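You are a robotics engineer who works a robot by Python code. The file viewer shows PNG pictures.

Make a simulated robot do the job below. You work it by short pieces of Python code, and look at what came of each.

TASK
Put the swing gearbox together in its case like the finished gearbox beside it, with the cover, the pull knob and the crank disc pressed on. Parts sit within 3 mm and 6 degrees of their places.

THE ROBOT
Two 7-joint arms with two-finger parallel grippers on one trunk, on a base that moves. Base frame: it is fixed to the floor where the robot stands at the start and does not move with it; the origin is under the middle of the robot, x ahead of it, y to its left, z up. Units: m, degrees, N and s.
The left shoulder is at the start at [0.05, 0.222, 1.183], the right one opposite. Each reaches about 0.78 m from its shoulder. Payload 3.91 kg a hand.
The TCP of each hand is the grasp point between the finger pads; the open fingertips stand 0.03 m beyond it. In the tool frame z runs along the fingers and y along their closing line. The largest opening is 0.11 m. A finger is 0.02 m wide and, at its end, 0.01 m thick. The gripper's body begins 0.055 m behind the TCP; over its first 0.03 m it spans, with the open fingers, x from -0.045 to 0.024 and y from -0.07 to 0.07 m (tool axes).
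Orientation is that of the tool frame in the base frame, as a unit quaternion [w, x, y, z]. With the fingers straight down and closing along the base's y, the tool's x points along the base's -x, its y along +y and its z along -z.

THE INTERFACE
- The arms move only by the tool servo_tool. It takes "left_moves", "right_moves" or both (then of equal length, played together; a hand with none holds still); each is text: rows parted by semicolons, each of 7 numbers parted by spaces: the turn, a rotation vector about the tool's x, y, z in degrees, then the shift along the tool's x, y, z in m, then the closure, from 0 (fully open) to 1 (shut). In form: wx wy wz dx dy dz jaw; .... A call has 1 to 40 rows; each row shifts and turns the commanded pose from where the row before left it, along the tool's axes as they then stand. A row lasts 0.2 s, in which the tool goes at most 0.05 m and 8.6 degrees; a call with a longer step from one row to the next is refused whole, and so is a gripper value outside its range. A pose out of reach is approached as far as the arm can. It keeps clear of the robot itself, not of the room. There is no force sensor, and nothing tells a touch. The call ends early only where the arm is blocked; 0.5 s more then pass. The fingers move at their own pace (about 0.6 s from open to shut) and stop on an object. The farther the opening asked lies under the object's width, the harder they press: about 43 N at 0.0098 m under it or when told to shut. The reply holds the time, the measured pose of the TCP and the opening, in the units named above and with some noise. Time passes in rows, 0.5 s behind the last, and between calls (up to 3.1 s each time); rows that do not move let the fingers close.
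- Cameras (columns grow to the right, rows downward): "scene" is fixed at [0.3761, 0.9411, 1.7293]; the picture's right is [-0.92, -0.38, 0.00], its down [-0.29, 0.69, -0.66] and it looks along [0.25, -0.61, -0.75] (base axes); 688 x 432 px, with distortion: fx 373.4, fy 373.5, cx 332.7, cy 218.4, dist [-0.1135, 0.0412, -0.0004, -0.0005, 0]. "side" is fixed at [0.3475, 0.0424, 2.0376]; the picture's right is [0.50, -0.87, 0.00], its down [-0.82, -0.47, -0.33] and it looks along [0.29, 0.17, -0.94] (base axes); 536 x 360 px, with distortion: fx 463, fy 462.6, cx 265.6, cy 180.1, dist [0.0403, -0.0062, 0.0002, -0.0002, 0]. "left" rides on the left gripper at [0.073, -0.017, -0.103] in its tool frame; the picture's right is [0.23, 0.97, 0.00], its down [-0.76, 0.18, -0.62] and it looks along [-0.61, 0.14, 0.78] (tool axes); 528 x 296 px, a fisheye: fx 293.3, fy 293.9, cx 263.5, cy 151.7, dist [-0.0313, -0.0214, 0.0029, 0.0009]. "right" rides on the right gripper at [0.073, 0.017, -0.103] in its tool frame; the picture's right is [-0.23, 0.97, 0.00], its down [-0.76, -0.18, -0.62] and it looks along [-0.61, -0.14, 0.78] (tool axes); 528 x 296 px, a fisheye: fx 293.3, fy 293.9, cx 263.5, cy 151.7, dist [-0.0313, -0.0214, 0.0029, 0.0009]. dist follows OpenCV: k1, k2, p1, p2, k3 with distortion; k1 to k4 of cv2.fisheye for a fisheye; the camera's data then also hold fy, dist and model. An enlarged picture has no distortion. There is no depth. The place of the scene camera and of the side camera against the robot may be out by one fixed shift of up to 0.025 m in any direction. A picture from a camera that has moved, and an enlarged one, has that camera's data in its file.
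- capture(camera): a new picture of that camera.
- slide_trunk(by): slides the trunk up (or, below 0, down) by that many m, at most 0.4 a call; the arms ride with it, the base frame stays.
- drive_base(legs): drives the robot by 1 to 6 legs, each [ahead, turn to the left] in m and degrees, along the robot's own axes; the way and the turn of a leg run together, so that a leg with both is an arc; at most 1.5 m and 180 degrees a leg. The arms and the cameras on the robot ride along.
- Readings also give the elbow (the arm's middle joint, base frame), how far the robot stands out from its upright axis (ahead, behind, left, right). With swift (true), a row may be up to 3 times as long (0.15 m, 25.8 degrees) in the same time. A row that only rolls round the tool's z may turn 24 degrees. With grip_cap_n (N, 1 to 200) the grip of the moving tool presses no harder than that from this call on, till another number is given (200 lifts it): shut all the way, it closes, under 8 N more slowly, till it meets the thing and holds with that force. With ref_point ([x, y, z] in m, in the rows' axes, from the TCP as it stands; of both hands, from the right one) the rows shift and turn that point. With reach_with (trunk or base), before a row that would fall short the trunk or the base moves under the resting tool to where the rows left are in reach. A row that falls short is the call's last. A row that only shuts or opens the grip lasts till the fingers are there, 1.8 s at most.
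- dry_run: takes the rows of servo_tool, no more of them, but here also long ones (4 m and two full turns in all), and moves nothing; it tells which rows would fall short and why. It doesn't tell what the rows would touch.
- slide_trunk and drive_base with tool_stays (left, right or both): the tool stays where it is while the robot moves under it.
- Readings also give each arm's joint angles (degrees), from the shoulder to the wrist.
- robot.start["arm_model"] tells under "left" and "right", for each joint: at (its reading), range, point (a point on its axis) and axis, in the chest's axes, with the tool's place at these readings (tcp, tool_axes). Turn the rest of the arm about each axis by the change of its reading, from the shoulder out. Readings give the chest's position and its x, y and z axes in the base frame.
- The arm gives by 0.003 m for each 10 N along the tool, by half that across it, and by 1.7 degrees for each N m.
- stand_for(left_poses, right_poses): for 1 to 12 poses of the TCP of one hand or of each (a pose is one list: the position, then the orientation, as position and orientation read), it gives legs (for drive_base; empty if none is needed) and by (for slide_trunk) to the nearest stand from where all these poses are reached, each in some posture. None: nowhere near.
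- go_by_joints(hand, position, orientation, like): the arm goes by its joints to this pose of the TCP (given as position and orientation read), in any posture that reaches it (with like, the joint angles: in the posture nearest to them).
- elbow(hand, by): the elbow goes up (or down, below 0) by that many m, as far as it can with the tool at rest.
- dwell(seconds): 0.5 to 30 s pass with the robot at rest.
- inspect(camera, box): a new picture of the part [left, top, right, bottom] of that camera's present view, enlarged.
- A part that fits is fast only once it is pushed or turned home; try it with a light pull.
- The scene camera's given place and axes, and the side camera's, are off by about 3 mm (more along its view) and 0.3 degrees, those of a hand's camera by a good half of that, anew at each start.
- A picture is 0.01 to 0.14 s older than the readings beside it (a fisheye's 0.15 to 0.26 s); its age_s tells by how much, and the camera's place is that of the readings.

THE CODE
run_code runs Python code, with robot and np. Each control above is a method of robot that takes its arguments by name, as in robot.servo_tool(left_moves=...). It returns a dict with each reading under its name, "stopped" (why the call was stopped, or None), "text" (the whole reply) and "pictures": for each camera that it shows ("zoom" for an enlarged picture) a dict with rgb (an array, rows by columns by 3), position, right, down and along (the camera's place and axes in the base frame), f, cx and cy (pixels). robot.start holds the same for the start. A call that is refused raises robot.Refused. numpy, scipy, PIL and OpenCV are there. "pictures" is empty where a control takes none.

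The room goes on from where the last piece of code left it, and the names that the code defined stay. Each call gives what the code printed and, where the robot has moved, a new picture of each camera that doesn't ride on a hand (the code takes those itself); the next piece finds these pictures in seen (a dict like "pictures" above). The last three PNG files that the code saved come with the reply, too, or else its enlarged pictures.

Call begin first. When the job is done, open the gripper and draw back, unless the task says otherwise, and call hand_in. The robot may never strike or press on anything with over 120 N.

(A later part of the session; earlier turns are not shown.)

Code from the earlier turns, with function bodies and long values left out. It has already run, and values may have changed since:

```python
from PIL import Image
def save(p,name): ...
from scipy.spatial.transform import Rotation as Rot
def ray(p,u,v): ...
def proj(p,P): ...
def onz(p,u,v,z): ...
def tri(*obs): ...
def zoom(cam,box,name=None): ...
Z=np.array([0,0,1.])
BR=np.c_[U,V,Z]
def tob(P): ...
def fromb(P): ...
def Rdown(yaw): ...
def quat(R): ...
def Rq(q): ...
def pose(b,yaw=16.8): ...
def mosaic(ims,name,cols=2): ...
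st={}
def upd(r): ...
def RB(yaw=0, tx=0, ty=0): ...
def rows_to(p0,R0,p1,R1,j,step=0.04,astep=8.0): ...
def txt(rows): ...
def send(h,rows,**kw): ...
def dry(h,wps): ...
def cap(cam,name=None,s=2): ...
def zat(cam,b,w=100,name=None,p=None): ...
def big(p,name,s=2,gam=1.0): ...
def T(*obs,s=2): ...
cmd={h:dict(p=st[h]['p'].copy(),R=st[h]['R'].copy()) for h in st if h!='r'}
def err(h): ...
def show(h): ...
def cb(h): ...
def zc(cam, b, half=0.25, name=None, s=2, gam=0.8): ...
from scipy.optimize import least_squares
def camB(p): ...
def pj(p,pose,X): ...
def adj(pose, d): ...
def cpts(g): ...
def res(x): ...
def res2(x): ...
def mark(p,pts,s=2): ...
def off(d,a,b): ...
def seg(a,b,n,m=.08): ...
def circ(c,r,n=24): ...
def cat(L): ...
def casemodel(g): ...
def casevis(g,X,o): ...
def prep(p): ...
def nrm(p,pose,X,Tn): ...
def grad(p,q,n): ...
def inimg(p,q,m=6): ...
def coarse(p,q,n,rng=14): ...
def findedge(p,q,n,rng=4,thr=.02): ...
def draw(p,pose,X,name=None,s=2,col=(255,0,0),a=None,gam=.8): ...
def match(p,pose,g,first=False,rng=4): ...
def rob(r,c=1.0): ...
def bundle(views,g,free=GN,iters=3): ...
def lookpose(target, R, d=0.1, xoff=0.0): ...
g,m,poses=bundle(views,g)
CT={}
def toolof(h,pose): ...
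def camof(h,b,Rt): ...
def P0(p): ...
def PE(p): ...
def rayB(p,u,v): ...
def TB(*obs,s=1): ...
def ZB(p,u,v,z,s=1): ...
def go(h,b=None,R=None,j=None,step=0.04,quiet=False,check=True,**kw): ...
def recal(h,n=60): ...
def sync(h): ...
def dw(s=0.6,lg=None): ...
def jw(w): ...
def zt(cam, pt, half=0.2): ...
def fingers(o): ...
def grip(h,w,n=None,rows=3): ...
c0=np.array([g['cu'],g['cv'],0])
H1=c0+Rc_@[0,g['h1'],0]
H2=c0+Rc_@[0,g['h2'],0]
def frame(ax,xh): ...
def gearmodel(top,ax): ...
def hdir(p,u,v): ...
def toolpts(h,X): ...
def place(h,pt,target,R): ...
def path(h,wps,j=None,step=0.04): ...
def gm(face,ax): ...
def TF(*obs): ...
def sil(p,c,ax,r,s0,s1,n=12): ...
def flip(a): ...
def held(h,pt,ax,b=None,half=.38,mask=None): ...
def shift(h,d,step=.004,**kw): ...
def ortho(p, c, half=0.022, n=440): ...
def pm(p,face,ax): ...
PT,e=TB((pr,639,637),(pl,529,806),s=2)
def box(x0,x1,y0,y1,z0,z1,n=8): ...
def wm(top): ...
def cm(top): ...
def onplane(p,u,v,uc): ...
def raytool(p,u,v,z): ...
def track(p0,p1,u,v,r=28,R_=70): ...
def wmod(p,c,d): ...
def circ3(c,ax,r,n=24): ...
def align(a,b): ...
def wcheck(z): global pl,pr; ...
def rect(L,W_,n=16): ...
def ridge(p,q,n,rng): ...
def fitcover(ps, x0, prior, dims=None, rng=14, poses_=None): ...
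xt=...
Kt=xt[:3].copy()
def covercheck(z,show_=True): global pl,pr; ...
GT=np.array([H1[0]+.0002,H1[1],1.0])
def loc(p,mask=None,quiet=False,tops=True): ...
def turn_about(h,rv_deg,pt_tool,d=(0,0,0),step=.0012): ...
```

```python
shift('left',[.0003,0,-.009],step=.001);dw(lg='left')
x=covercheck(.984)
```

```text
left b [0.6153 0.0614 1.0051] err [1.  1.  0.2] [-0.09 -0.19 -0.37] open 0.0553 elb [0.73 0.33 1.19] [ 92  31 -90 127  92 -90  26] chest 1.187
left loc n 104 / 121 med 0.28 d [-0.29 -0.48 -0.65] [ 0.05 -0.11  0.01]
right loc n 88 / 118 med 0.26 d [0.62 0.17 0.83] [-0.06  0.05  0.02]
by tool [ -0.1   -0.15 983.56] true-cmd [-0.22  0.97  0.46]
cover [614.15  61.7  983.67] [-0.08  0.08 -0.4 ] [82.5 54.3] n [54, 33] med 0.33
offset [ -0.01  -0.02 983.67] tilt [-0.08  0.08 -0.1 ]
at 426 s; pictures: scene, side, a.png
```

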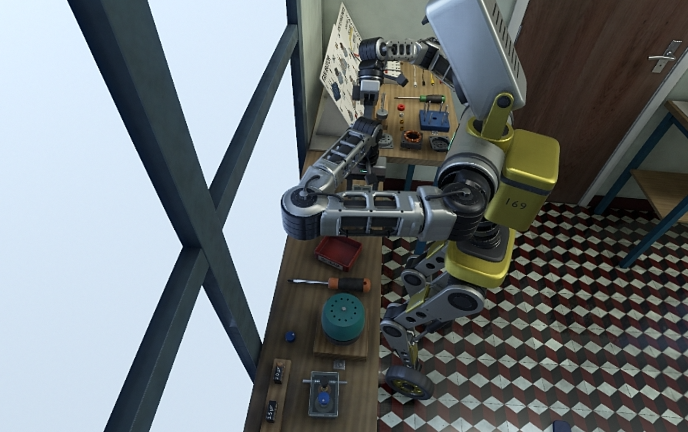

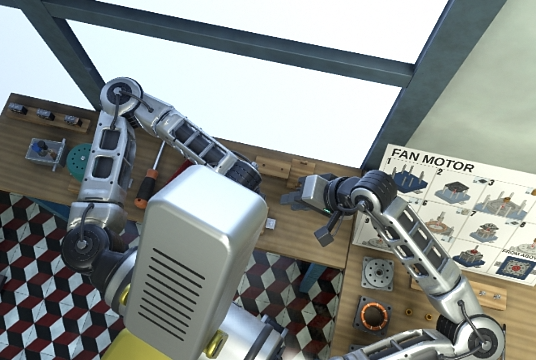

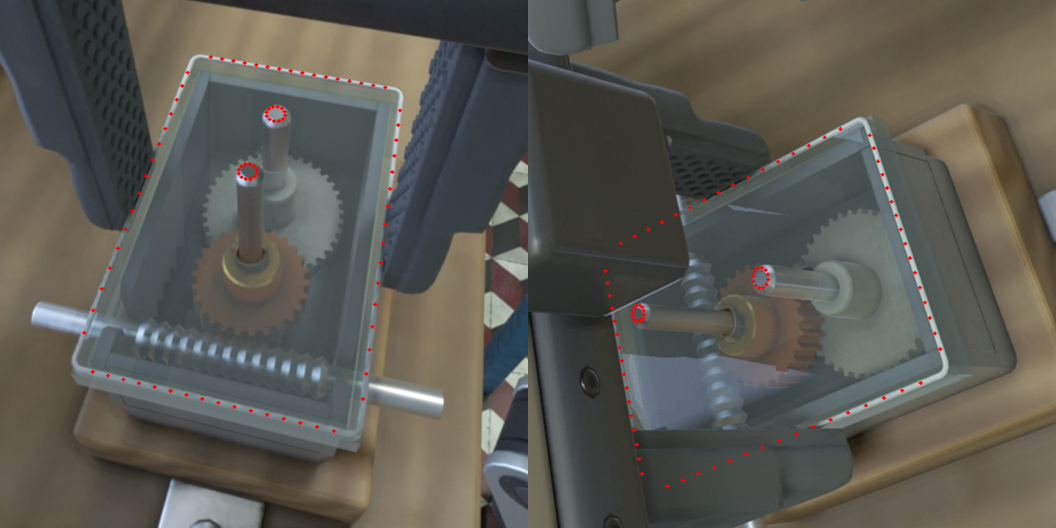

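```python
def push(h,dz,step=.001):
    b=cb(h)+[0,0,dz];r=send(h,path(h,[(b,None)],None,step));cmd[h]['p']=fromb(b);show(h)
    if r['stopped'] or 'reach' in r['text']: print(r['text'])
    return r
for k in range(3):
    r=push('left',-.003);dw()
    if r['stopped']: break
    pl=zc('left',[.614,.066,.975],.42);pl['cmd']['left']=dict(p=st['left']['p'],R=st['left']['R']);loc(pl)
    bt,Rt=toolof('left',pl['pose']);print('tool',bt,'cmd',cb('left'))
    xt2,_=fitcover([pl],xt,np.array([.005,.005,.003,.03,.03,.05,1e-5,1e-5]),poses_=[CT['left']],rng=7);print('cover top',bt+Rt@xt2[:3])
save(pl,'a.png')
```

```text
left b [0.6155 0.0614 1.0052] err [1.2 1.  3.3] [-0.34 -0.24 -0.3 ] open 0.0553 elb [0.72 0.32 1.19] [ 92  31 -90 127  92 -90  26] chest 1.187
left loc n 102 / 122 med 0.28 d [-1.01 -0.34 -0.19] [ 0.05 -0.14 -0.04]
tool [0.6141 0.0615 1.0053] cmd [0.6143 0.0604 1.0019]
cover [ 0.28  0.23 21.43] [-0.32 -0.27 90.02] [82.5 54.3] n [53] med 0.17
cover top [0.6142 0.0618 0.9839]
left b [0.6155 0.0614 1.0052] err [1.2 1.  6.3] [-0.34 -0.24 -0.3 ] open 0.0553 elb [0.72 0.32 1.19] [ 91  31 -90 127  92 -90  25] chest 1.187
left loc n 102 / 124 med 0.48 d [-0.97 -0.33 -0.2 ] [ 0.05 -0.15 -0.04]
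tool [0.6141 0.0615 1.0053] cmd [0.6143 0.0604 0.9989]
cover [ 0.33  0.24 21.31] [-0.24 -0.25 90.06] [82.5 54.3] n [53] med 0.22
cover top [0.6142 0.0619 0.984 ]
left b [0.6155 0.0614 1.0052] err [1.2 1.  9.3] [-0.27 -0.33 -0.3 ] open 0.0553 elb [0.73 0.33 1.19] [ 91  31 -89 127  92 -90  25] chest 1.186
left loc n 103 / 124 med 0.38 d [-1.02 -0.3  -0.22] [ 0.05 -0.14 -0.04]
tool [0.6141 0.0614 1.0052] cmd [0.6143 0.0604 0.9959]
cover [ 0.32  0.26 21.34] [-0.21 -0.28 90.04] [82.5 54.3] n [53] med 0.17
cover top [0.6142 0.0619 0.9839]
at 431 s; pictures: scene, side, a.png
```

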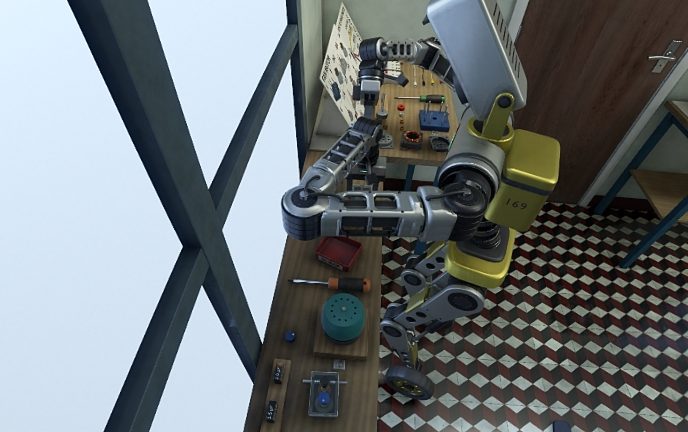

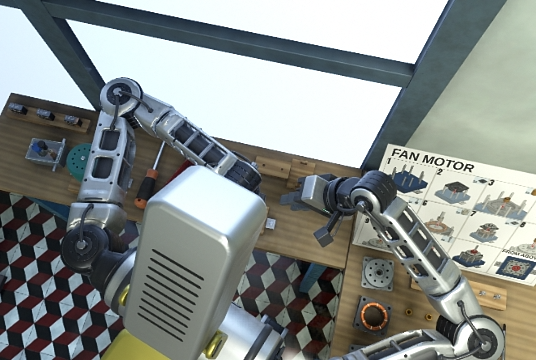

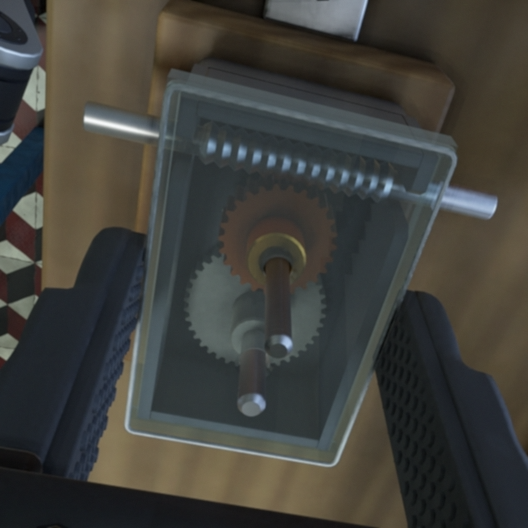

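```python
push('left',+.009,.0015)
def covnow():
    global pl
    dw();pl=zc('left',[.614,.066,.975],.42);pl['cmd']['left']=dict(p=st['left']['p'],R=st['left']['R']);loc(pl)
    bt,Rt=toolof('left',pl['pose']);print('tool',bt,'cmd',cb('left'))
    xt2,_=fitcover([pl],xt,np.array([.005,.005,.003,.03,.03,.05,1e-5,1e-5]),poses_=[CT['left']],rng=7);print('cover top',bt+Rt@xt2[:3])
covnow()
push('left',+.0015,.0005);covnow()
save(pl,'a.png')
```

```text
left b [0.6155 0.0613 1.0051] err [1.1 0.9 0.2] [-0.18 -0.26 -0.3 ] open 0.0553 elb [0.73 0.33 1.19] [ 91  31 -89 127  92 -90  26] chest 1.186
left loc n 103 / 120 med 0.27 d [-1.   -0.34 -0.26] [ 0.05 -0.14 -0.04]
tool [0.6141 0.0614 1.0053] cmd [0.6143 0.0604 1.0049]
cover [ 0.35  0.25 21.27] [-0.16 -0.33 90.05] [82.5 54.3] n [53] med 0.21
cover top [0.6142 0.0619 0.984 ]
left b [0.6156 0.0613 1.0052] err [ 1.2  0.9 -1.2] [-0.18 -0.26 -0.3 ] open 0.0553 elb [0.73 0.33 1.19] [ 91  31 -89 127  92 -90  26] chest 1.186
left loc n 103 / 122 med 0.27 d [-1.04 -0.38 -0.24] [ 0.05 -0.14 -0.05]
tool [0.6141 0.0614 1.0053] cmd [0.6143 0.0604 1.0064]
cover [ 0.34  0.24 21.25] [-0.15 -0.28 90.03] [82.5 54.3] n [54] med 0.21
cover top [0.6142 0.0619 0.984 ]
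at 434 s; pictures: scene, side, a.png
```

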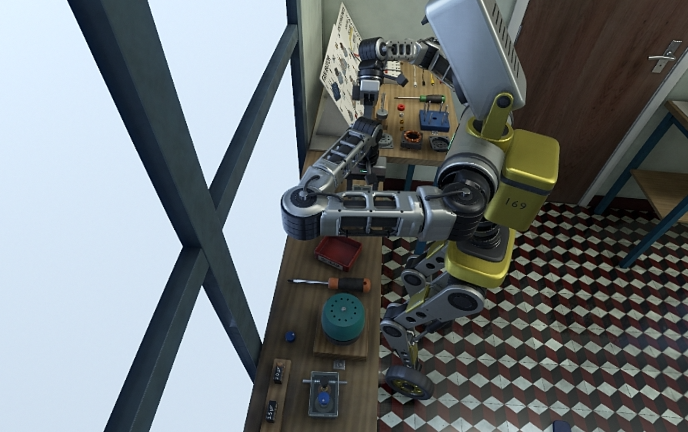

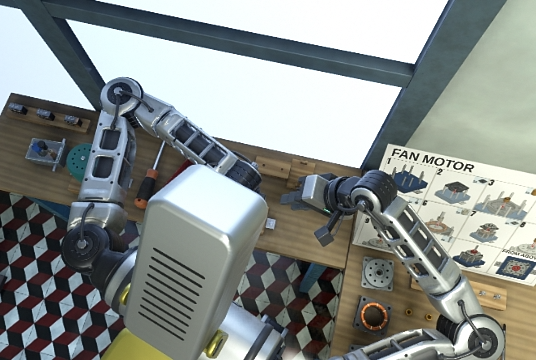

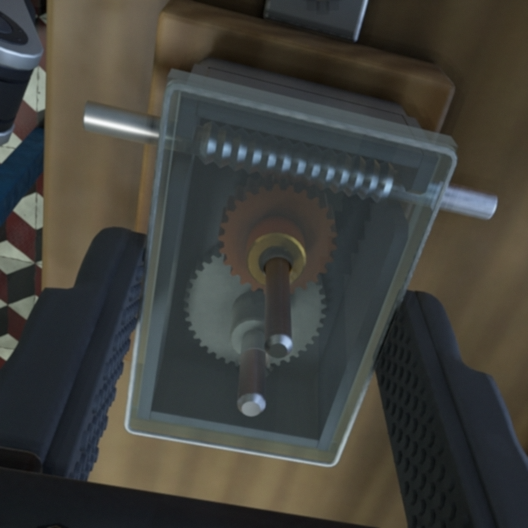

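```python
push('left',+.001,.0005);covnow()
push('left',-.004,.001);push('left',+.0015,.001)
grip('left',.068,None,4);dw()
shift('left',[0,0,.065],step=.01);dw(lg='left')
x=covercheck(.995)
pl=zc('left',[.614,.064,.98],.28);loc(pl);pr=zc('right',[.614,.064,.98],.2);loc(pr)
x,Xo=fitcover([pl,pr],[c0[0],c0[1],.9837,0,0,g['yaw'],.0825,.0543],np.array([.003,.003,.003,.03,.03,.05,1e-5,1e-5]),rng=7)
mosaic([flip(pl['rgb']),flip(pr['rgb'])],'a.png')
```

```text
left b [0.6156 0.0613 1.0052] err [ 1.2  0.9 -2.2] [-0.18 -0.26 -0.3 ] open 0.0553 elb [0.73 0.33 1.19] [ 91  31 -89 127  92 -90  26] chest 1.186
left loc n 105 / 123 med 0.49 d [-1.02 -0.36 -0.19] [ 0.05 -0.15 -0.05]
tool [0.6141 0.0614 1.0052] cmd [0.6143 0.0604 1.0074]
cover [ 0.34  0.26 21.27] [-0.2  -0.25 90.03] [82.5 54.3] n [54] med 0.07
cover top [0.6143 0.0619 0.984 ]
left b [0.6155 0.0614 1.0051] err [1.2 1.  1.7] [-0.27 -0.33 -0.3 ] open 0.0553 elb [0.73 0.33 1.19] [ 91  31 -89 127  92 -90  26] chest 1.186
left b [0.6155 0.0613 1.0051] err [1.1 0.9 0.2] [-0.18 -0.26 -0.3 ] open 0.0553 elb [0.73 0.33 1.19] [ 91  31 -89 127  92 -90  26] chest 1.186
left opening 0.068
left b [0.6137 0.0619 1.0697] err [-0.7  1.5 -0.2] [-0.2   0.15 -0.14] open 0.068 elb [0.72 0.32 1.22] [ 98  31 -82 125 103 -96  25] chest 1.186
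left loc n 96 / 132 med 0.45 d [-0.12 -0.39 -0.29] [ 0.08 -0.09 -0.01]
right loc n 106 / 125 med 0.26 d [0.69 0.27 0.64] [-0.05  0.06  0.  ]
by tool [  -0.95    0.28 1047.65] true-cmd [-0.98  1.35 -0.45]
cover [ 612.89   62.15 1047.68] [-0.03  0.   -0.23] [82.5 54.3] n [0, 2] med 0.00
offset [  -1.27    0.43 1047.68] tilt [-0.03  0.    0.06]
left loc n 98 / 131 med 0.50 d [-0.19 -0.53 -0.  ] [ 0.09 -0.09 -0.01]
right loc n 109 / 135 med 0.26 d [0.77 0.38 0.45] [-0.05  0.06 -0.02]
cover [614.13  61.7  983.51] [-0.09 -0.17 -0.32] [82.5 54.3] n [63, 63] med 0.27
at 441 s; pictures: scene, side, a.png
```

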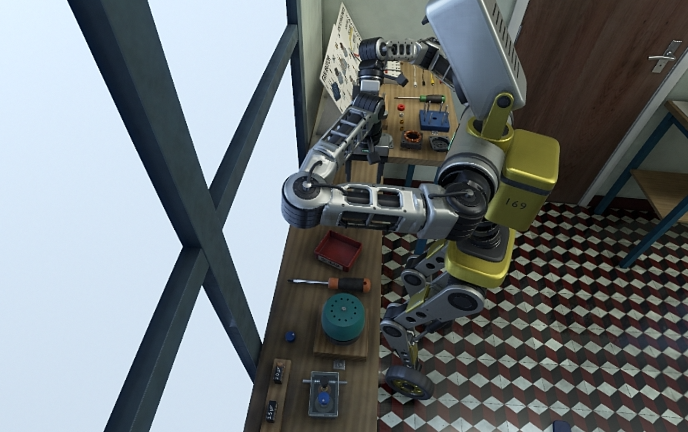

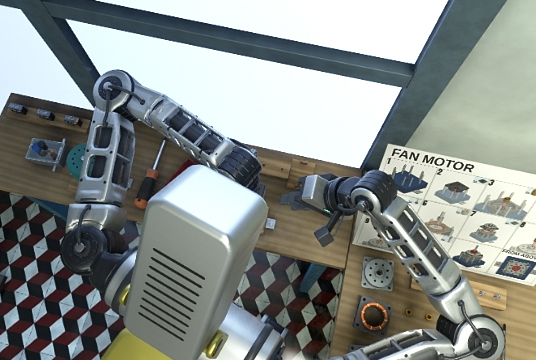

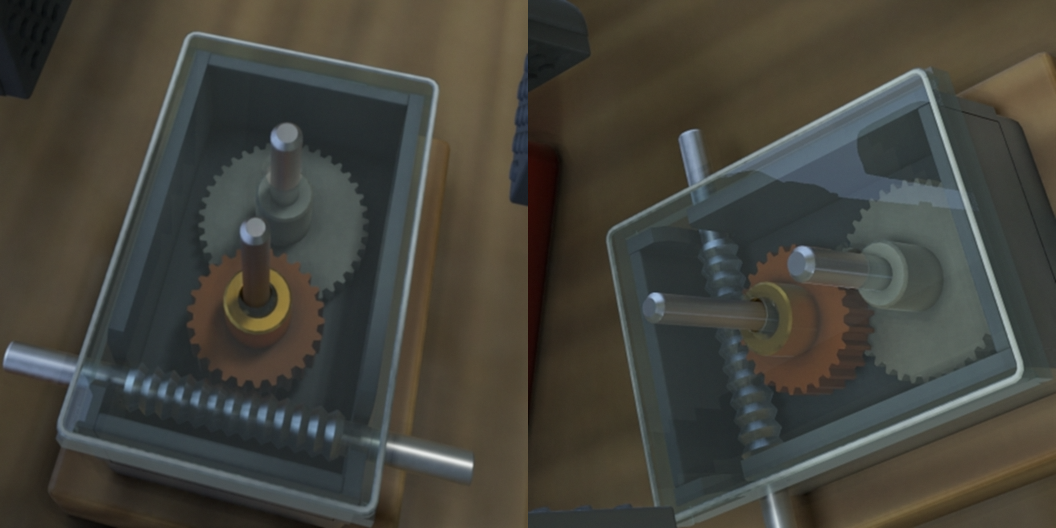

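```python
go('right',[.56,-.11,1.17],RB(0));go('right',[.48,-.17,1.17])
KN=np.array([.7195,-.1535,.9465]);Rn=RB(-90,0,-10)
go('left',[.70,-.06,1.06],RB(-90),j=jw(.034));dw(lg='left');N0=zc('left',KN-[0,0,.01],.12)
Nt=np.array([0,0,.018])
go('left',place('left',Nt,KN+[0,0.008,.035],Rn),Rn,step=.015);dw(lg='left');N1=zt('left',[0,0,.05],.2)
def km(p,top,ax=Z,r=.0085): return np.vstack([cat([circ3(top-ax*.002,ax,r,24),circ3(top-ax*.0247,ax,.006,24)])[0],sil(p,top,ax,.006,-.024,-.008,6)[0]])
mosaic([draw(q,PE(q),km(q,KN),s=1) for q in(N0,N1)],'a.png')
zoom('side',[300,100,420,200],'b.png')
```

```text
right b [ 0.5608 -0.1108  1.1708] err [ 0.8 -0.8  0.8] [ 0.13  0.1  -0.  ] open 0.0199 elb [ 0.44 -0.36  1.28] [ 113   37  -78  118  -60  103 -113] chest 1.183
right b [ 0.4808 -0.1688  1.1689] err [ 0.8  1.2 -1.1] [ 0.32 -0.16  0.11] open 0.0199 elb [ 0.35 -0.41  1.26] [ 114   57  -72  133  -53  107 -116] chest 1.185
left b [ 0.6983 -0.058   1.0587] err [-1.7  2.  -1.3] [ 0.12  0.23 -0.22] open 0.036 elb [0.72 0.23 1.22] [ 96  11 -86  89  96 -96   7] chest 1.185
left b [ 0.7187 -0.1397  0.9984] err [-0.8  2.7 -0.8] [-0.01 -0.01 -0.15] open 0.0342 elb [0.71 0.18 1.18] [ 90   2 -88  74  89 -81   1] chest 1.182
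at 448 s; pictures: scene, side, a.png, b.png
```

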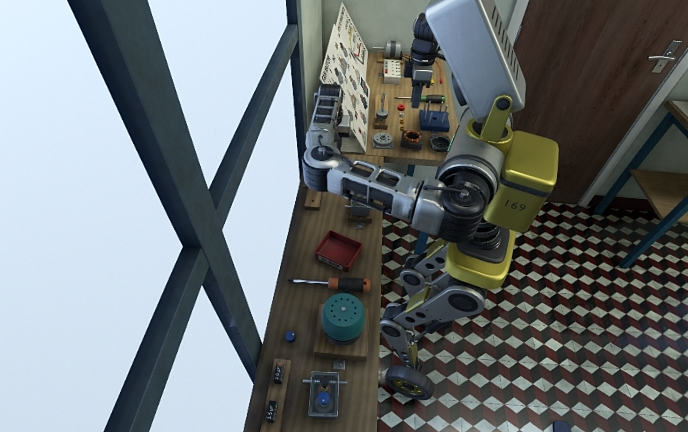

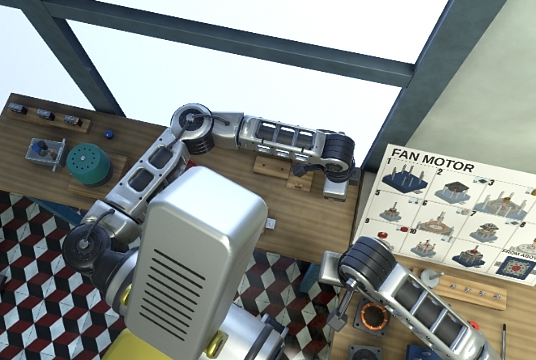

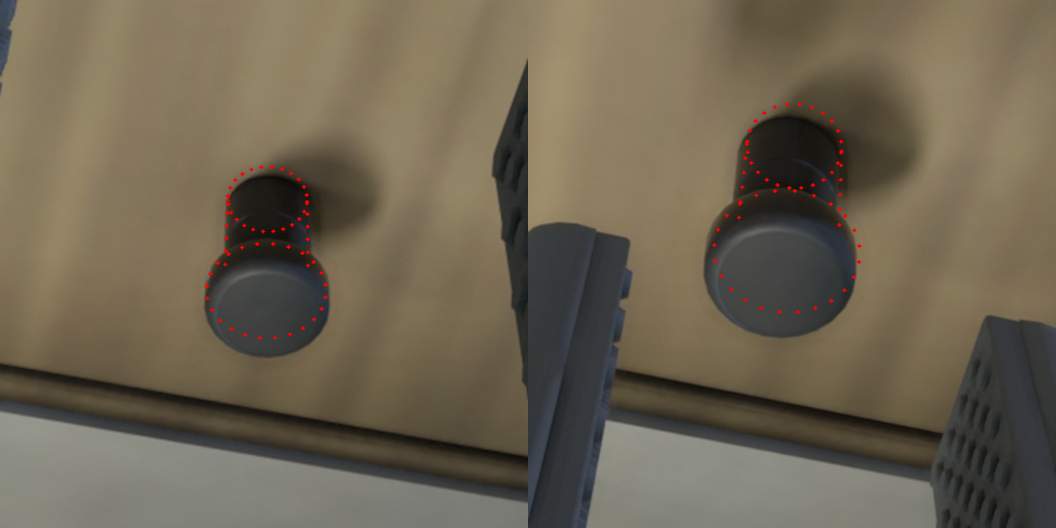

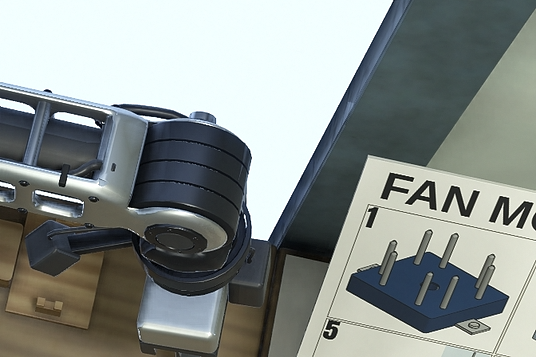

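```python
KN=np.array([.7192,-.1555,.9475])
go('left',place('left',Nt,KN+[0,0,.012],Rn),step=.008);go('left',place('left',Nt,KN,Rn),step=.004);dw(lg='left')
pa=zt('left',[0,0,.028],.18)
grip('left',0,40,6);dw()
pb=zt('left',[0,0,.028],.18)
shift('left',[0,.002,.02],step=.004);dw(1.0)
pc=zt('left',[0,0,.028],.18);print(st['left']['o'])
mosaic([pa,pb,pc],'a.png',3)
```

```text
left b [ 0.7194 -0.1504  0.9757] err [ 0.2  2.  -1.5] [-0.03 -0.17 -0.13] open 0.0342 elb [0.7  0.17 1.17] [ 87   0 -90  71  87 -80   0] chest 1.182
left b [ 0.7177 -0.1507  0.9639] err [-1.5  1.7 -1.3] [-0.16  0.01 -0.15] open 0.0342 elb [0.7  0.17 1.16] [ 86   0 -90  70  86 -78   0] chest 1.182
left opening 0.0159
left b [ 0.7182 -0.1494  0.9854] err [-1.   0.9  0.2] [-0.16  0.01 -0.15] open 0.0159 elb [0.7  0.17 1.17] [ 88   0 -89  72  88 -80   0] chest 1.186
0.0159
at 456 s; pictures: scene, side, a.png
```

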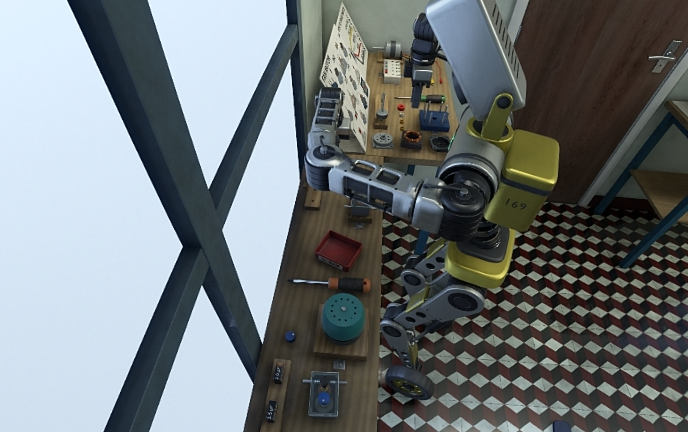

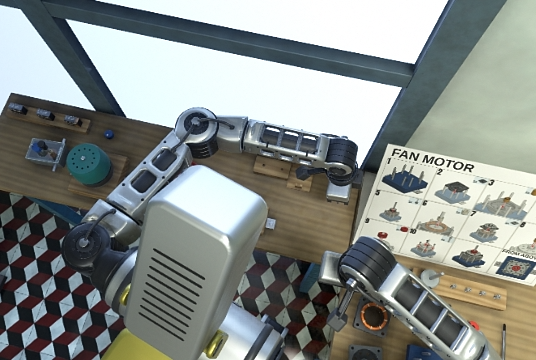

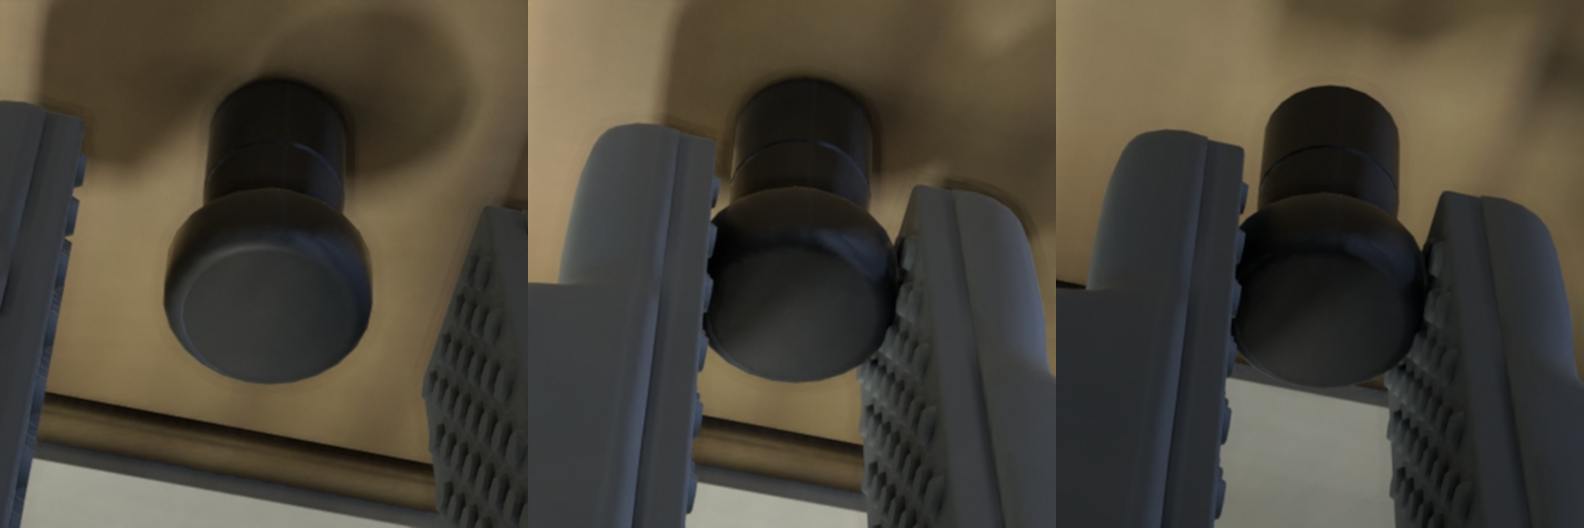

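```python
go('left',[.70,-.08,1.0],step=.008);go('left',[.68,.0,1.065],step=.008)
go('left',place('left',Nt,[PT[0],PT[1]-.0015,1.047],Rn),step=.008);dw(lg='left');print(st['left']['o'])
Ro3=RB(-10,-48,0);bo3=lookpose([.614,.0717,1.015],Ro3,.18,0);print(bo3)
go('right',[.56,-.11,1.16],RB(0));go('right',bo3,Ro3);dw(lg='right')
pl=zc('left',[H2[0],H2[1],1.0],.36);pr=zc('right',[H2[0],H2[1]-.01,1.005],.21)
loc(pl);loc(pr)
def km(p,top,ax=Z): return np.vstack([cat([circ3(top-ax*.002,ax,.0088,24),circ3(top-ax*.0257,ax,.0063,24),circ(PT,.0016,12)])[0],sil(p,top,ax,.0063,-.025,-.010,6)[0]])
for p,n in[(pl,'a.png'),(pr,'b.png')]:
    Image.fromarray(flip(draw(p,PE(p),km(p,np.array([PT[0],PT[1],1.047])),gam=.6))).save(n)
```

```text
left b [ 0.6982 -0.0786  0.9994] err [-1.8  1.4 -0.6] [-0.1  -0.08 -0.14] open 0.0159 elb [0.72 0.24 1.18] [ 89  14 -88  93  87 -82   8] chest 1.186
left b [0.6794 0.0028 1.0646] err [-0.6  2.8 -0.4] [-0.1  -0.08 -0.14] open 0.0159 elb [0.72 0.32 1.21] [ 95  29 -82 111  95 -88  12] chest 1.187
left b [0.6138 0.0755 1.0651] err [-0.7  2.2  0.4] [-0.1  -0.08 -0.14] open 0.0159 elb [0.71 0.38 1.21] [ 95  41 -79 134  98 -88  23] chest 1.187
0.0159
[ 0.5908 -0.06    1.1354]
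right b [ 0.5603 -0.1101  1.1604] err [ 0.3 -0.1  0.4] [ 0.05  0.34 -0.  ] open 0.0199 elb [ 0.44 -0.36  1.28] [ 111   37  -78  120  -62  102 -112] chest 1.188
right b [ 0.5925 -0.06    1.1355] err [1.8 0.  0.1] [ 0.08 -0.08 -0.18] open 0.0199 elb [ 0.38 -0.4   1.18] [  87   53  -70  125  -59   63 -120] chest 1.185
left loc n 72 / 119 med 0.84 d [-0.04 -0.34 -0.71] [ 0.07 -0.07 -0.01]
right loc n 93 / 125 med 0.30 d [0.6  0.44 0.16] [-0.04  0.08  0.12]
at 468 s; pictures: scene, side, a.png, b.png
```

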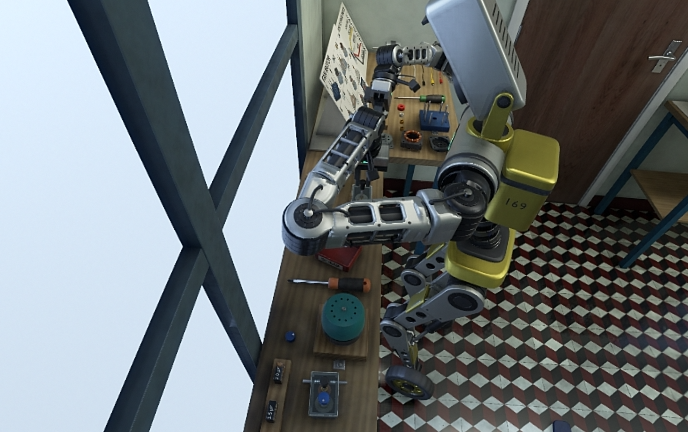

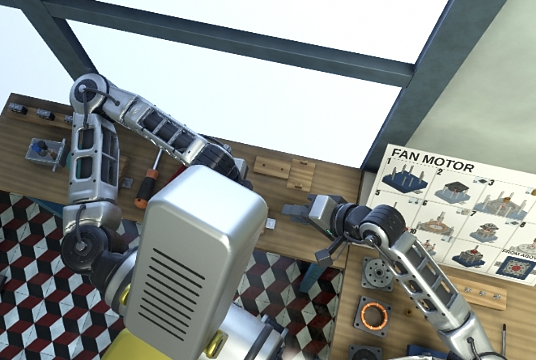

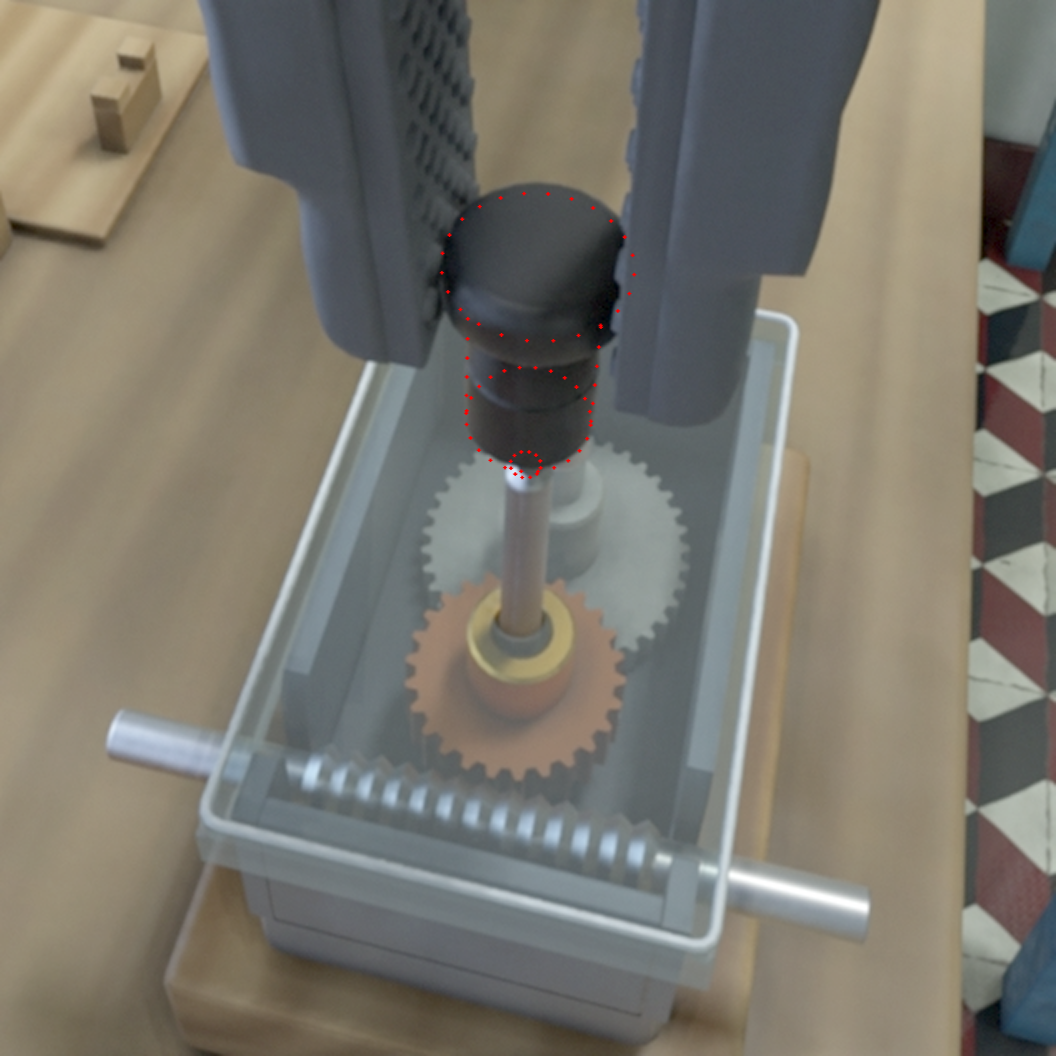

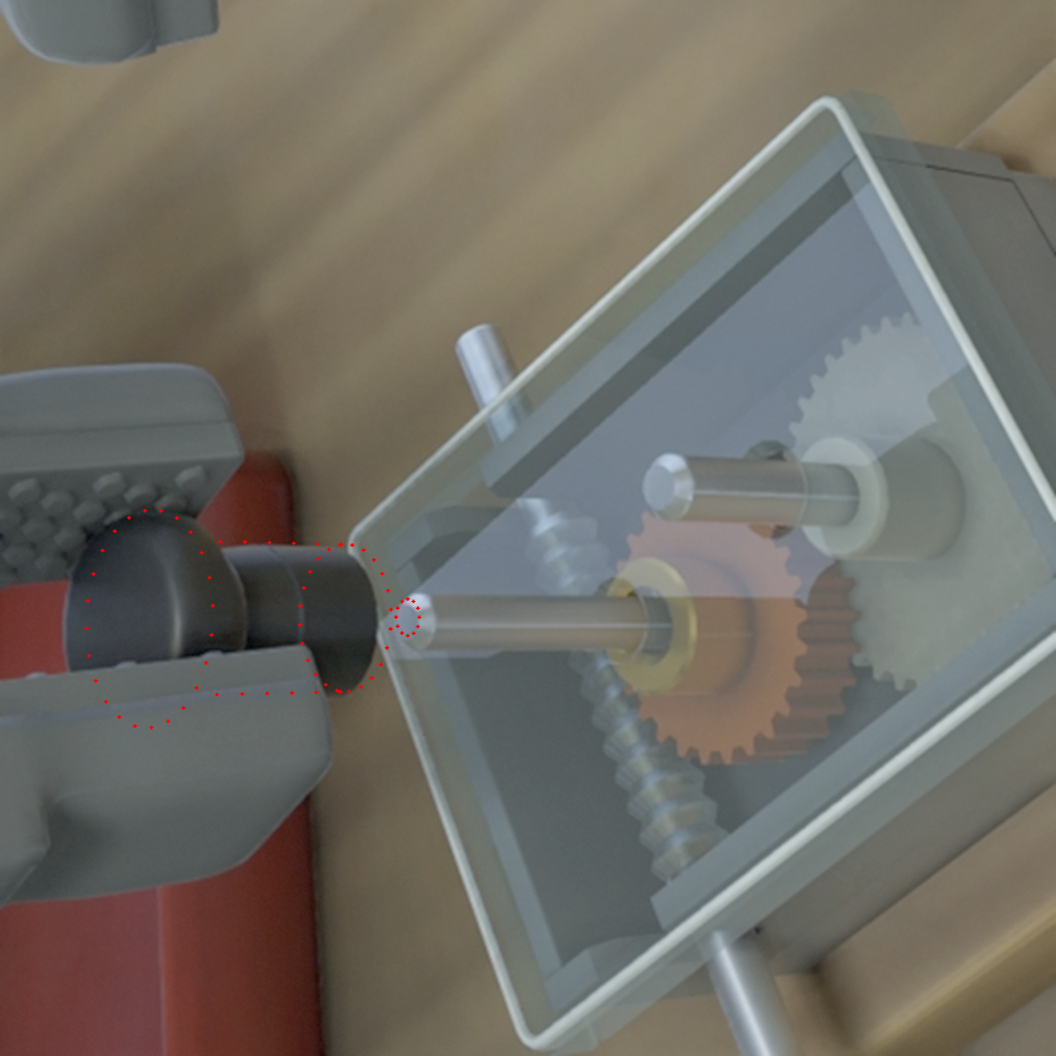

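```python
COV=np.array([.61413,.0617,.9836]);RCOV=Rot.from_euler('z',-.32,degrees=True).as_matrix()
def loc2(p,quiet=False,shafts=('p','g')):
    p.pop('pose',None);base=PE(p);X,Tn=rect(.0825,.0543,20);X=X@RCOV.T+COV;Tn=Tn@RCOV.T;d=np.zeros(6)
    k=p['f']/np.linalg.norm(base[0]-COV)*1e-3
    ex=[sil({'pose':base},c,Z,r_,s0,s1,10) for nm,c,r_,s0,s1 in[('p',PT,.00235,-.028,-.003),('g',GT,.00285,-.015,-.003),('pl',PT,.00235,-.028,-.016)] if nm in shafts]
    for it in range(3):
        po=adj(base,d);q,n=nrm(p,po,X,Tn);e,ok=ridge(p,q,n,int(3*k) if it==0 else 4);ok&=inimg(p,q);Xs,es,ns=X[ok],e[ok],n[ok]
        if it and ex:
            Xe,Te=cat(ex);q,n=nrm(p,po,Xe,Te);e,ok=findedge(p,q,n,3);ok&=inimg(p,q);Xs,es,ns=np.vstack([Xs,Xe[ok]]),np.vstack([es,e[ok]]),np.vstack([ns,n[ok]])
        f=lambda d:np.r_[d[:3]/.0006,d[3:]/np.radians(.09),rob(((pj(p,adj(base,d),Xs)-es)*ns).sum(1),.6 if it else 2)]
        s=least_squares(f,d,x_scale=1e-3);d=s.x
    p['pose']=adj(base,d);r_=abs(s.fun[6:])
    if not quiet: print(p['cam'],'loc2 n',(r_<.8).sum(),'/',len(r_),'med %.2f'%np.median(r_),'d',(d[:3]*1000).round(2),np.degrees(d[3:]).round(2))
    return p['pose']
def arc(p,c,ax,r,near=True,span=70,n=15):
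    o=PE(p)[0];d=o-c;d-=ax*(d@ax);d/=np.linalg.norm(d);d*=1 if near else -1;w=np.cross(ax,d);a=np.radians(np.linspace(-span,span,n))[:,None]
    return c+r*(d*np.cos(a)+w*np.sin(a)),-d*np.sin(a)+w*np.cos(a)
def fitcyl(ps,b0,r0,h_sil,rng=8,extra=None,rsd=.0003):
    x0=np.r_[b0,0,0,r0];x=x0.copy()
    def mod(p,x):
        ax=np.array([x[3],x[4],1]);ax/=np.linalg.norm(ax);E=[arc(p,x[:3],ax,x[5]),sil(p,x[:3],ax,x[5],.0005,h_sil,8)]
        if extra: E+=extra(p,x[:3],ax,x[5])
        return cat(E)
    for it in range(3):
        M=[]
        for p in ps:
            X,Tn=mod(p,x);q,n=nrm(p,PE(p),X,Tn);e,ok=findedge(p,q,n,rng if it==0 else 3,.05);M.append((np.where(ok)[0],e[ok],n[ok]))
        f=lambda x:np.concatenate([(x-x0)/[.002,.002,.002,.01,.01,rsd]]+[rob(((pj(p,PE(p),mod(p,x)[0][i])-e)*n).sum(1),.7) for p,(i,e,n) in zip(ps,M)])
        s=least_squares(f,x,x_scale=1e-3);x=s.x
    print('cyl',(x[:3]*1000).round(2),'tilt',np.degrees(x[3:5]).round(2),'r %.2f'%(x[5]*1000),[len(m_[0]) for m_ in M],'med %.2f'%np.median(abs(s.fun[6:])))
    return x,[mod(p,x)[0] for p in ps]
def crop(p,X,c,r=200,gam=.6):
    a=draw(p,PE(p),X,gam=gam);u,v=(pj(p,PE(p),c)[0]*2).astype(int);u=np.clip(u,r,1056-r);v=np.clip(v,r,1056-r);return flip(a[v-r:v+r,u-r:u+r])
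loc2(pl);loc2(pr)
xk,Xs=fitcyl([pl,pr],PT+[0,.0008,.0093],.0063,.009);print((xk[:3]-PT)*1000)
mosaic([crop(p,np.vstack([X,circ(PT,.0016,12)[0]]),xk[:3]) for p,X in zip((pl,pr),Xs)],'a.png')
```

```text
left loc2 n 61 / 82 med 0.44 d [ 0.06 -0.56 -0.74] [ 0.06 -0.07  0.02]
right loc2 n 87 / 105 med 0.52 d [0.67 0.72 0.38] [-0.01  0.04  0.22]
cyl [ 614.65   72.21 1022.82] tilt [ 0.07 -0.  ] r 6.48 [24, 24] med 0.36
[0.1308 0.5554 9.7197]
at 468 s; pictures: a.png
```

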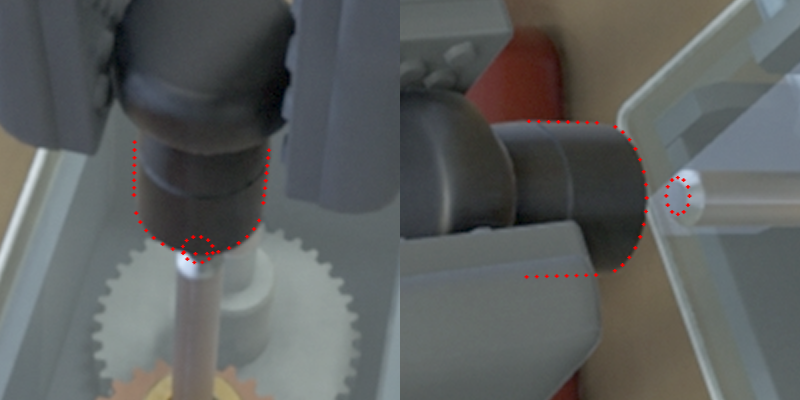

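```python
def knobcheck(b0,shafts=('pl','g')):
    global pl,pr
    dw();pl=zc('left',[H2[0],H2[1],.995],.36);pr=zc('right',[H2[0],H2[1]-.01,1.002],.21)
    if abs(err('left')[0][2])>2: pl['cmd']['left']=dict(p=st['left']['p'],R=st['left']['R'])
    loc2(pl,shafts=shafts);loc2(pr,shafts=shafts)
    xk,Xs=fitcyl([pl,pr],b0,.0064,.009,rng=6);print('knob-shaft',((xk[:3]-PT)*1000).round(2),'tool',toolof('left',pl['pose'])[0],'cmd',cb('left'))
    mosaic([crop(p,X,xk[:3],260) for p,X in zip((pl,pr),Xs)],'a.png');return xk
shift('left',[0,-.0005,-.0082],step=.002)
xk=knobcheck(PT+[0,0,.0015])
```

```text
left b [0.6146 0.0752 1.0562] err [ 0.   2.4 -0.3] [-0.16  0.01 -0.15] open 0.0159 elb [0.71 0.38 1.2 ] [ 94  41 -80 134  97 -88  23] chest 1.185
left loc2 n 54 / 74 med 0.33 d [ 0.3  -0.57 -0.09] [ 0.04 -0.01  0.02]
right loc2 n 86 / 104 med 0.52 d [0.58 0.65 0.38] [-0.03  0.04  0.2 ]
cyl [ 614.67   71.89 1014.39] tilt [0.01 0.03] r 6.36 [31, 22] med 0.48
knob-shaft [0.15 0.23 1.29] tool [0.6144 0.0745 1.0566] cmd [0.6145 0.0728 1.0565]
at 470 s; pictures: scene, side, a.png
```

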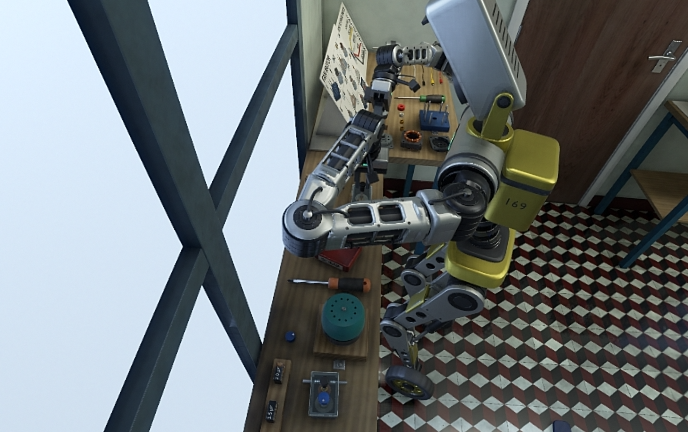

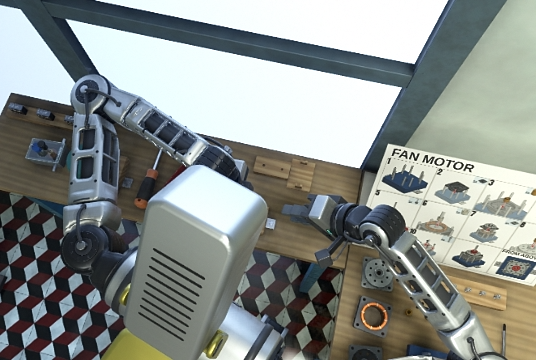

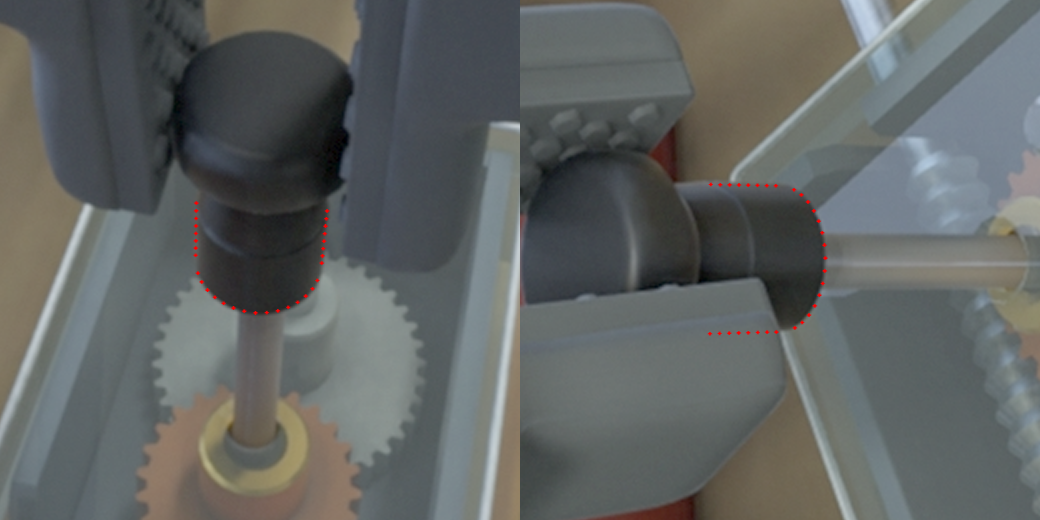

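```python
shift('left',[-.0002,-.0002,-.0063],step=.001)
xk=knobcheck(PT+[0,0,-.005])
push('left',-.005)
xk=knobcheck([PT[0],PT[1],st['left']['p'][2]-.0422])
```

```text
left b [0.6152 0.0748 1.0513] err [0.9 2.2 1.1] [-0.16  0.01 -0.15] open 0.0159 elb [0.71 0.38 1.2 ] [ 93  41 -81 134  95 -87  23] chest 1.185
left loc2 n 65 / 84 med 0.36 d [ 0.26 -1.03 -0.39] [ 0.08 -0.03  0.02]
right loc2 n 83 / 108 med 0.48 d [0.56 0.54 0.58] [-0.03  0.03  0.19]
cyl [ 614.82   71.34 1007.61] tilt [-0.   -0.02] r 6.30 [30, 20] med 0.24
knob-shaft [ 0.3  -0.31 -5.49] tool [0.6146 0.074  1.0499] cmd [0.6143 0.0726 1.0502]
left b [0.6135 0.0748 1.0462] err [-0.8  2.2  1. ] [-0.1  -0.08 -0.14] open 0.0159 elb [0.71 0.38 1.2 ] [ 92  41 -81 134  94 -87  24] chest 1.185
left loc2 n 66 / 86 med 0.25 d [ 0.05 -0.41 -0.39] [-0.02 -0.04  0.05]
right loc2 n 84 / 101 med 0.46 d [0.58 0.43 0.62] [-0.03  0.03  0.17]
cyl [ 614.68   71.35 1003.36] tilt [-0.15  0.06] r 6.28 [31, 21] med 0.26
knob-shaft [ 0.16 -0.31 -9.74] tool [0.6144 0.0739 1.0456] cmd [0.6143 0.0726 1.0452]
at 475 s; pictures: scene, side, a.png
```

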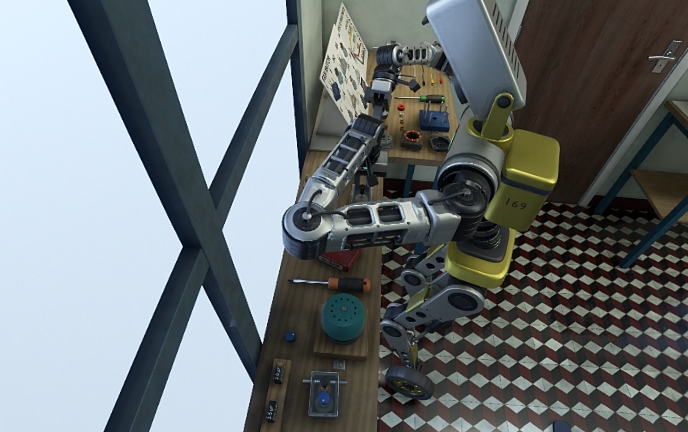

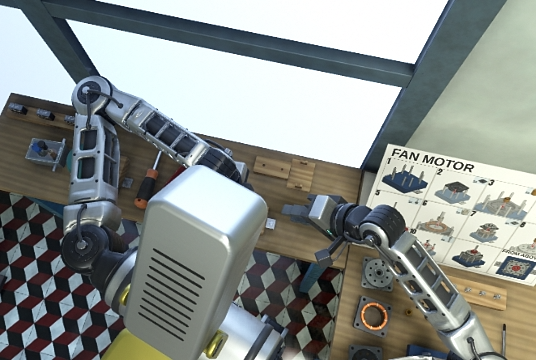

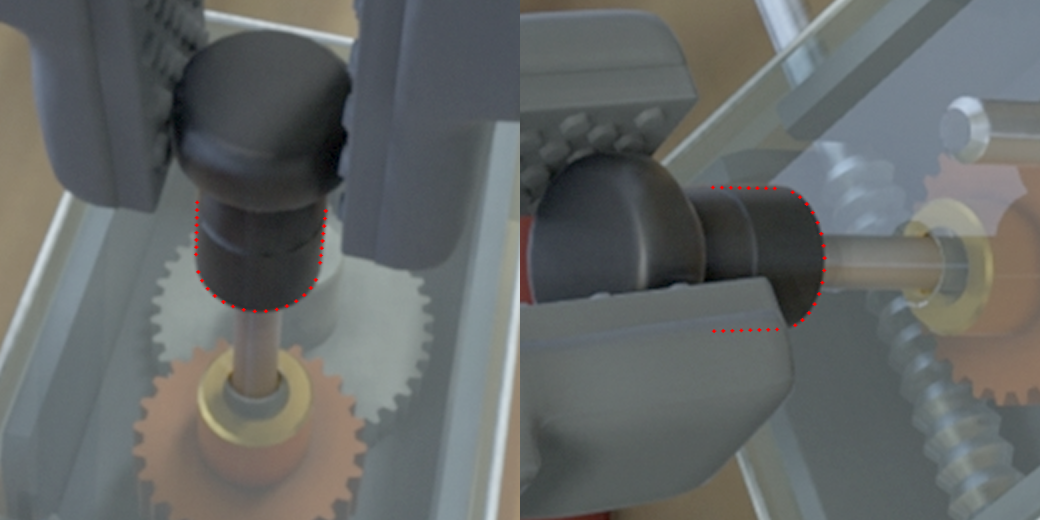

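```python
for dz in(-.003,-.004):
    push('left',dz);xk=knobcheck([PT[0],PT[1],1.003])
push('left',.0075,.0015);xk=knobcheck([PT[0],PT[1],1.003])
a0=np.array(Image.open('a.png'))
push('left',.003,.0006);xk=knobcheck([PT[0],PT[1],st['left']['p'][2]-.0425])
a1=np.array(Image.open('a.png'));mosaic([a0,a1],'a.png',1)
```

```text
left b [0.6153 0.0745 1.0462] err [1. 2. 4.] [-0.1  -0.08 -0.14] open 0.0159 elb [0.71 0.38 1.2 ] [ 93  41 -82 134  94 -86  24] chest 1.188
left loc2 n 70 / 84 med 0.24 d [-0.91  0.22  0.25] [-0.04 -0.07 -0.01]
right loc2 n 80 / 102 med 0.47 d [0.64 0.39 0.83] [-0.04  0.02  0.19]
cyl [ 614.31   71.54 1003.54] tilt [-0.12  0.08] r 6.29 [30, 19] med 0.23
knob-shaft [-0.2  -0.11 -9.56] tool [0.6141 0.0742 1.0459] cmd [0.6143 0.0726 1.0422]
left b [0.6138 0.0733 1.0467] err [-0.5  0.7  8.5] [-0.37 -0.28 -0.12] open 0.0159 elb [0.71 0.38 1.2 ] [ 93  41 -82 134  94 -86  24] chest 1.188
left loc2 n 63 / 79 med 0.27 d [-0.35 -0.53  0.09] [-0.   -0.04  0.04]
right loc2 n 76 / 103 med 0.45 d [0.31 0.22 0.07] [0.02 0.03 0.18]
cyl [ 614.38   70.69 1003.59] tilt [-0.05 -0.  ] r 6.29 [30, 19] med 0.20
knob-shaft [-0.14 -0.96 -9.51] tool [0.6141 0.0732 1.0458] cmd [0.6143 0.0726 1.0382]
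left b [0.6139 0.0734 1.0469] err [-0.4  0.8  1.2] [-0.26 -0.06 -0.14] open 0.0159 elb [0.71 0.38 1.2 ] [ 93  41 -82 134  94 -86  24] chest 1.188
left loc2 n 69 / 86 med 0.25 d [ 0.05 -0.23 -0.17] [-0.01 -0.04  0.04]
right loc2 n 77 / 106 med 0.45 d [0.48 0.25 0.55] [-0.01  0.02  0.17]
cyl [ 614.47   70.99 1003.74] tilt [-0.18  0.05] r 6.26 [31, 20] med 0.25
knob-shaft [-0.05 -0.67 -9.36] tool [0.6143 0.0734 1.046 ] cmd [0.6143 0.0726 1.0457]
left b [0.6124 0.0739 1.0485] err [-1.9  1.4 -0.2] [-0.16  0.01 -0.15] open 0.0159 elb [0.71 0.38 1.2 ] [ 93  41 -82 134  94 -86  24] chest 1.188
left loc2 n 67 / 85 med 0.26 d [ 0.22 -1.03 -0.01] [ 0.05 -0.04  0.03]
right loc2 n 83 / 103 med 0.46 d [0.48 0.22 0.85] [-0.01  0.01  0.18]
cyl [ 614.43   71.51 1005.21] tilt [0.01 0.01] r 6.29 [30, 21] med 0.23
knob-shaft [-0.08 -0.14 -7.89] tool [0.6143 0.074  1.0475] cmd [0.6143 0.0726 1.0487]
at 482 s; pictures: scene, side, a.png
```

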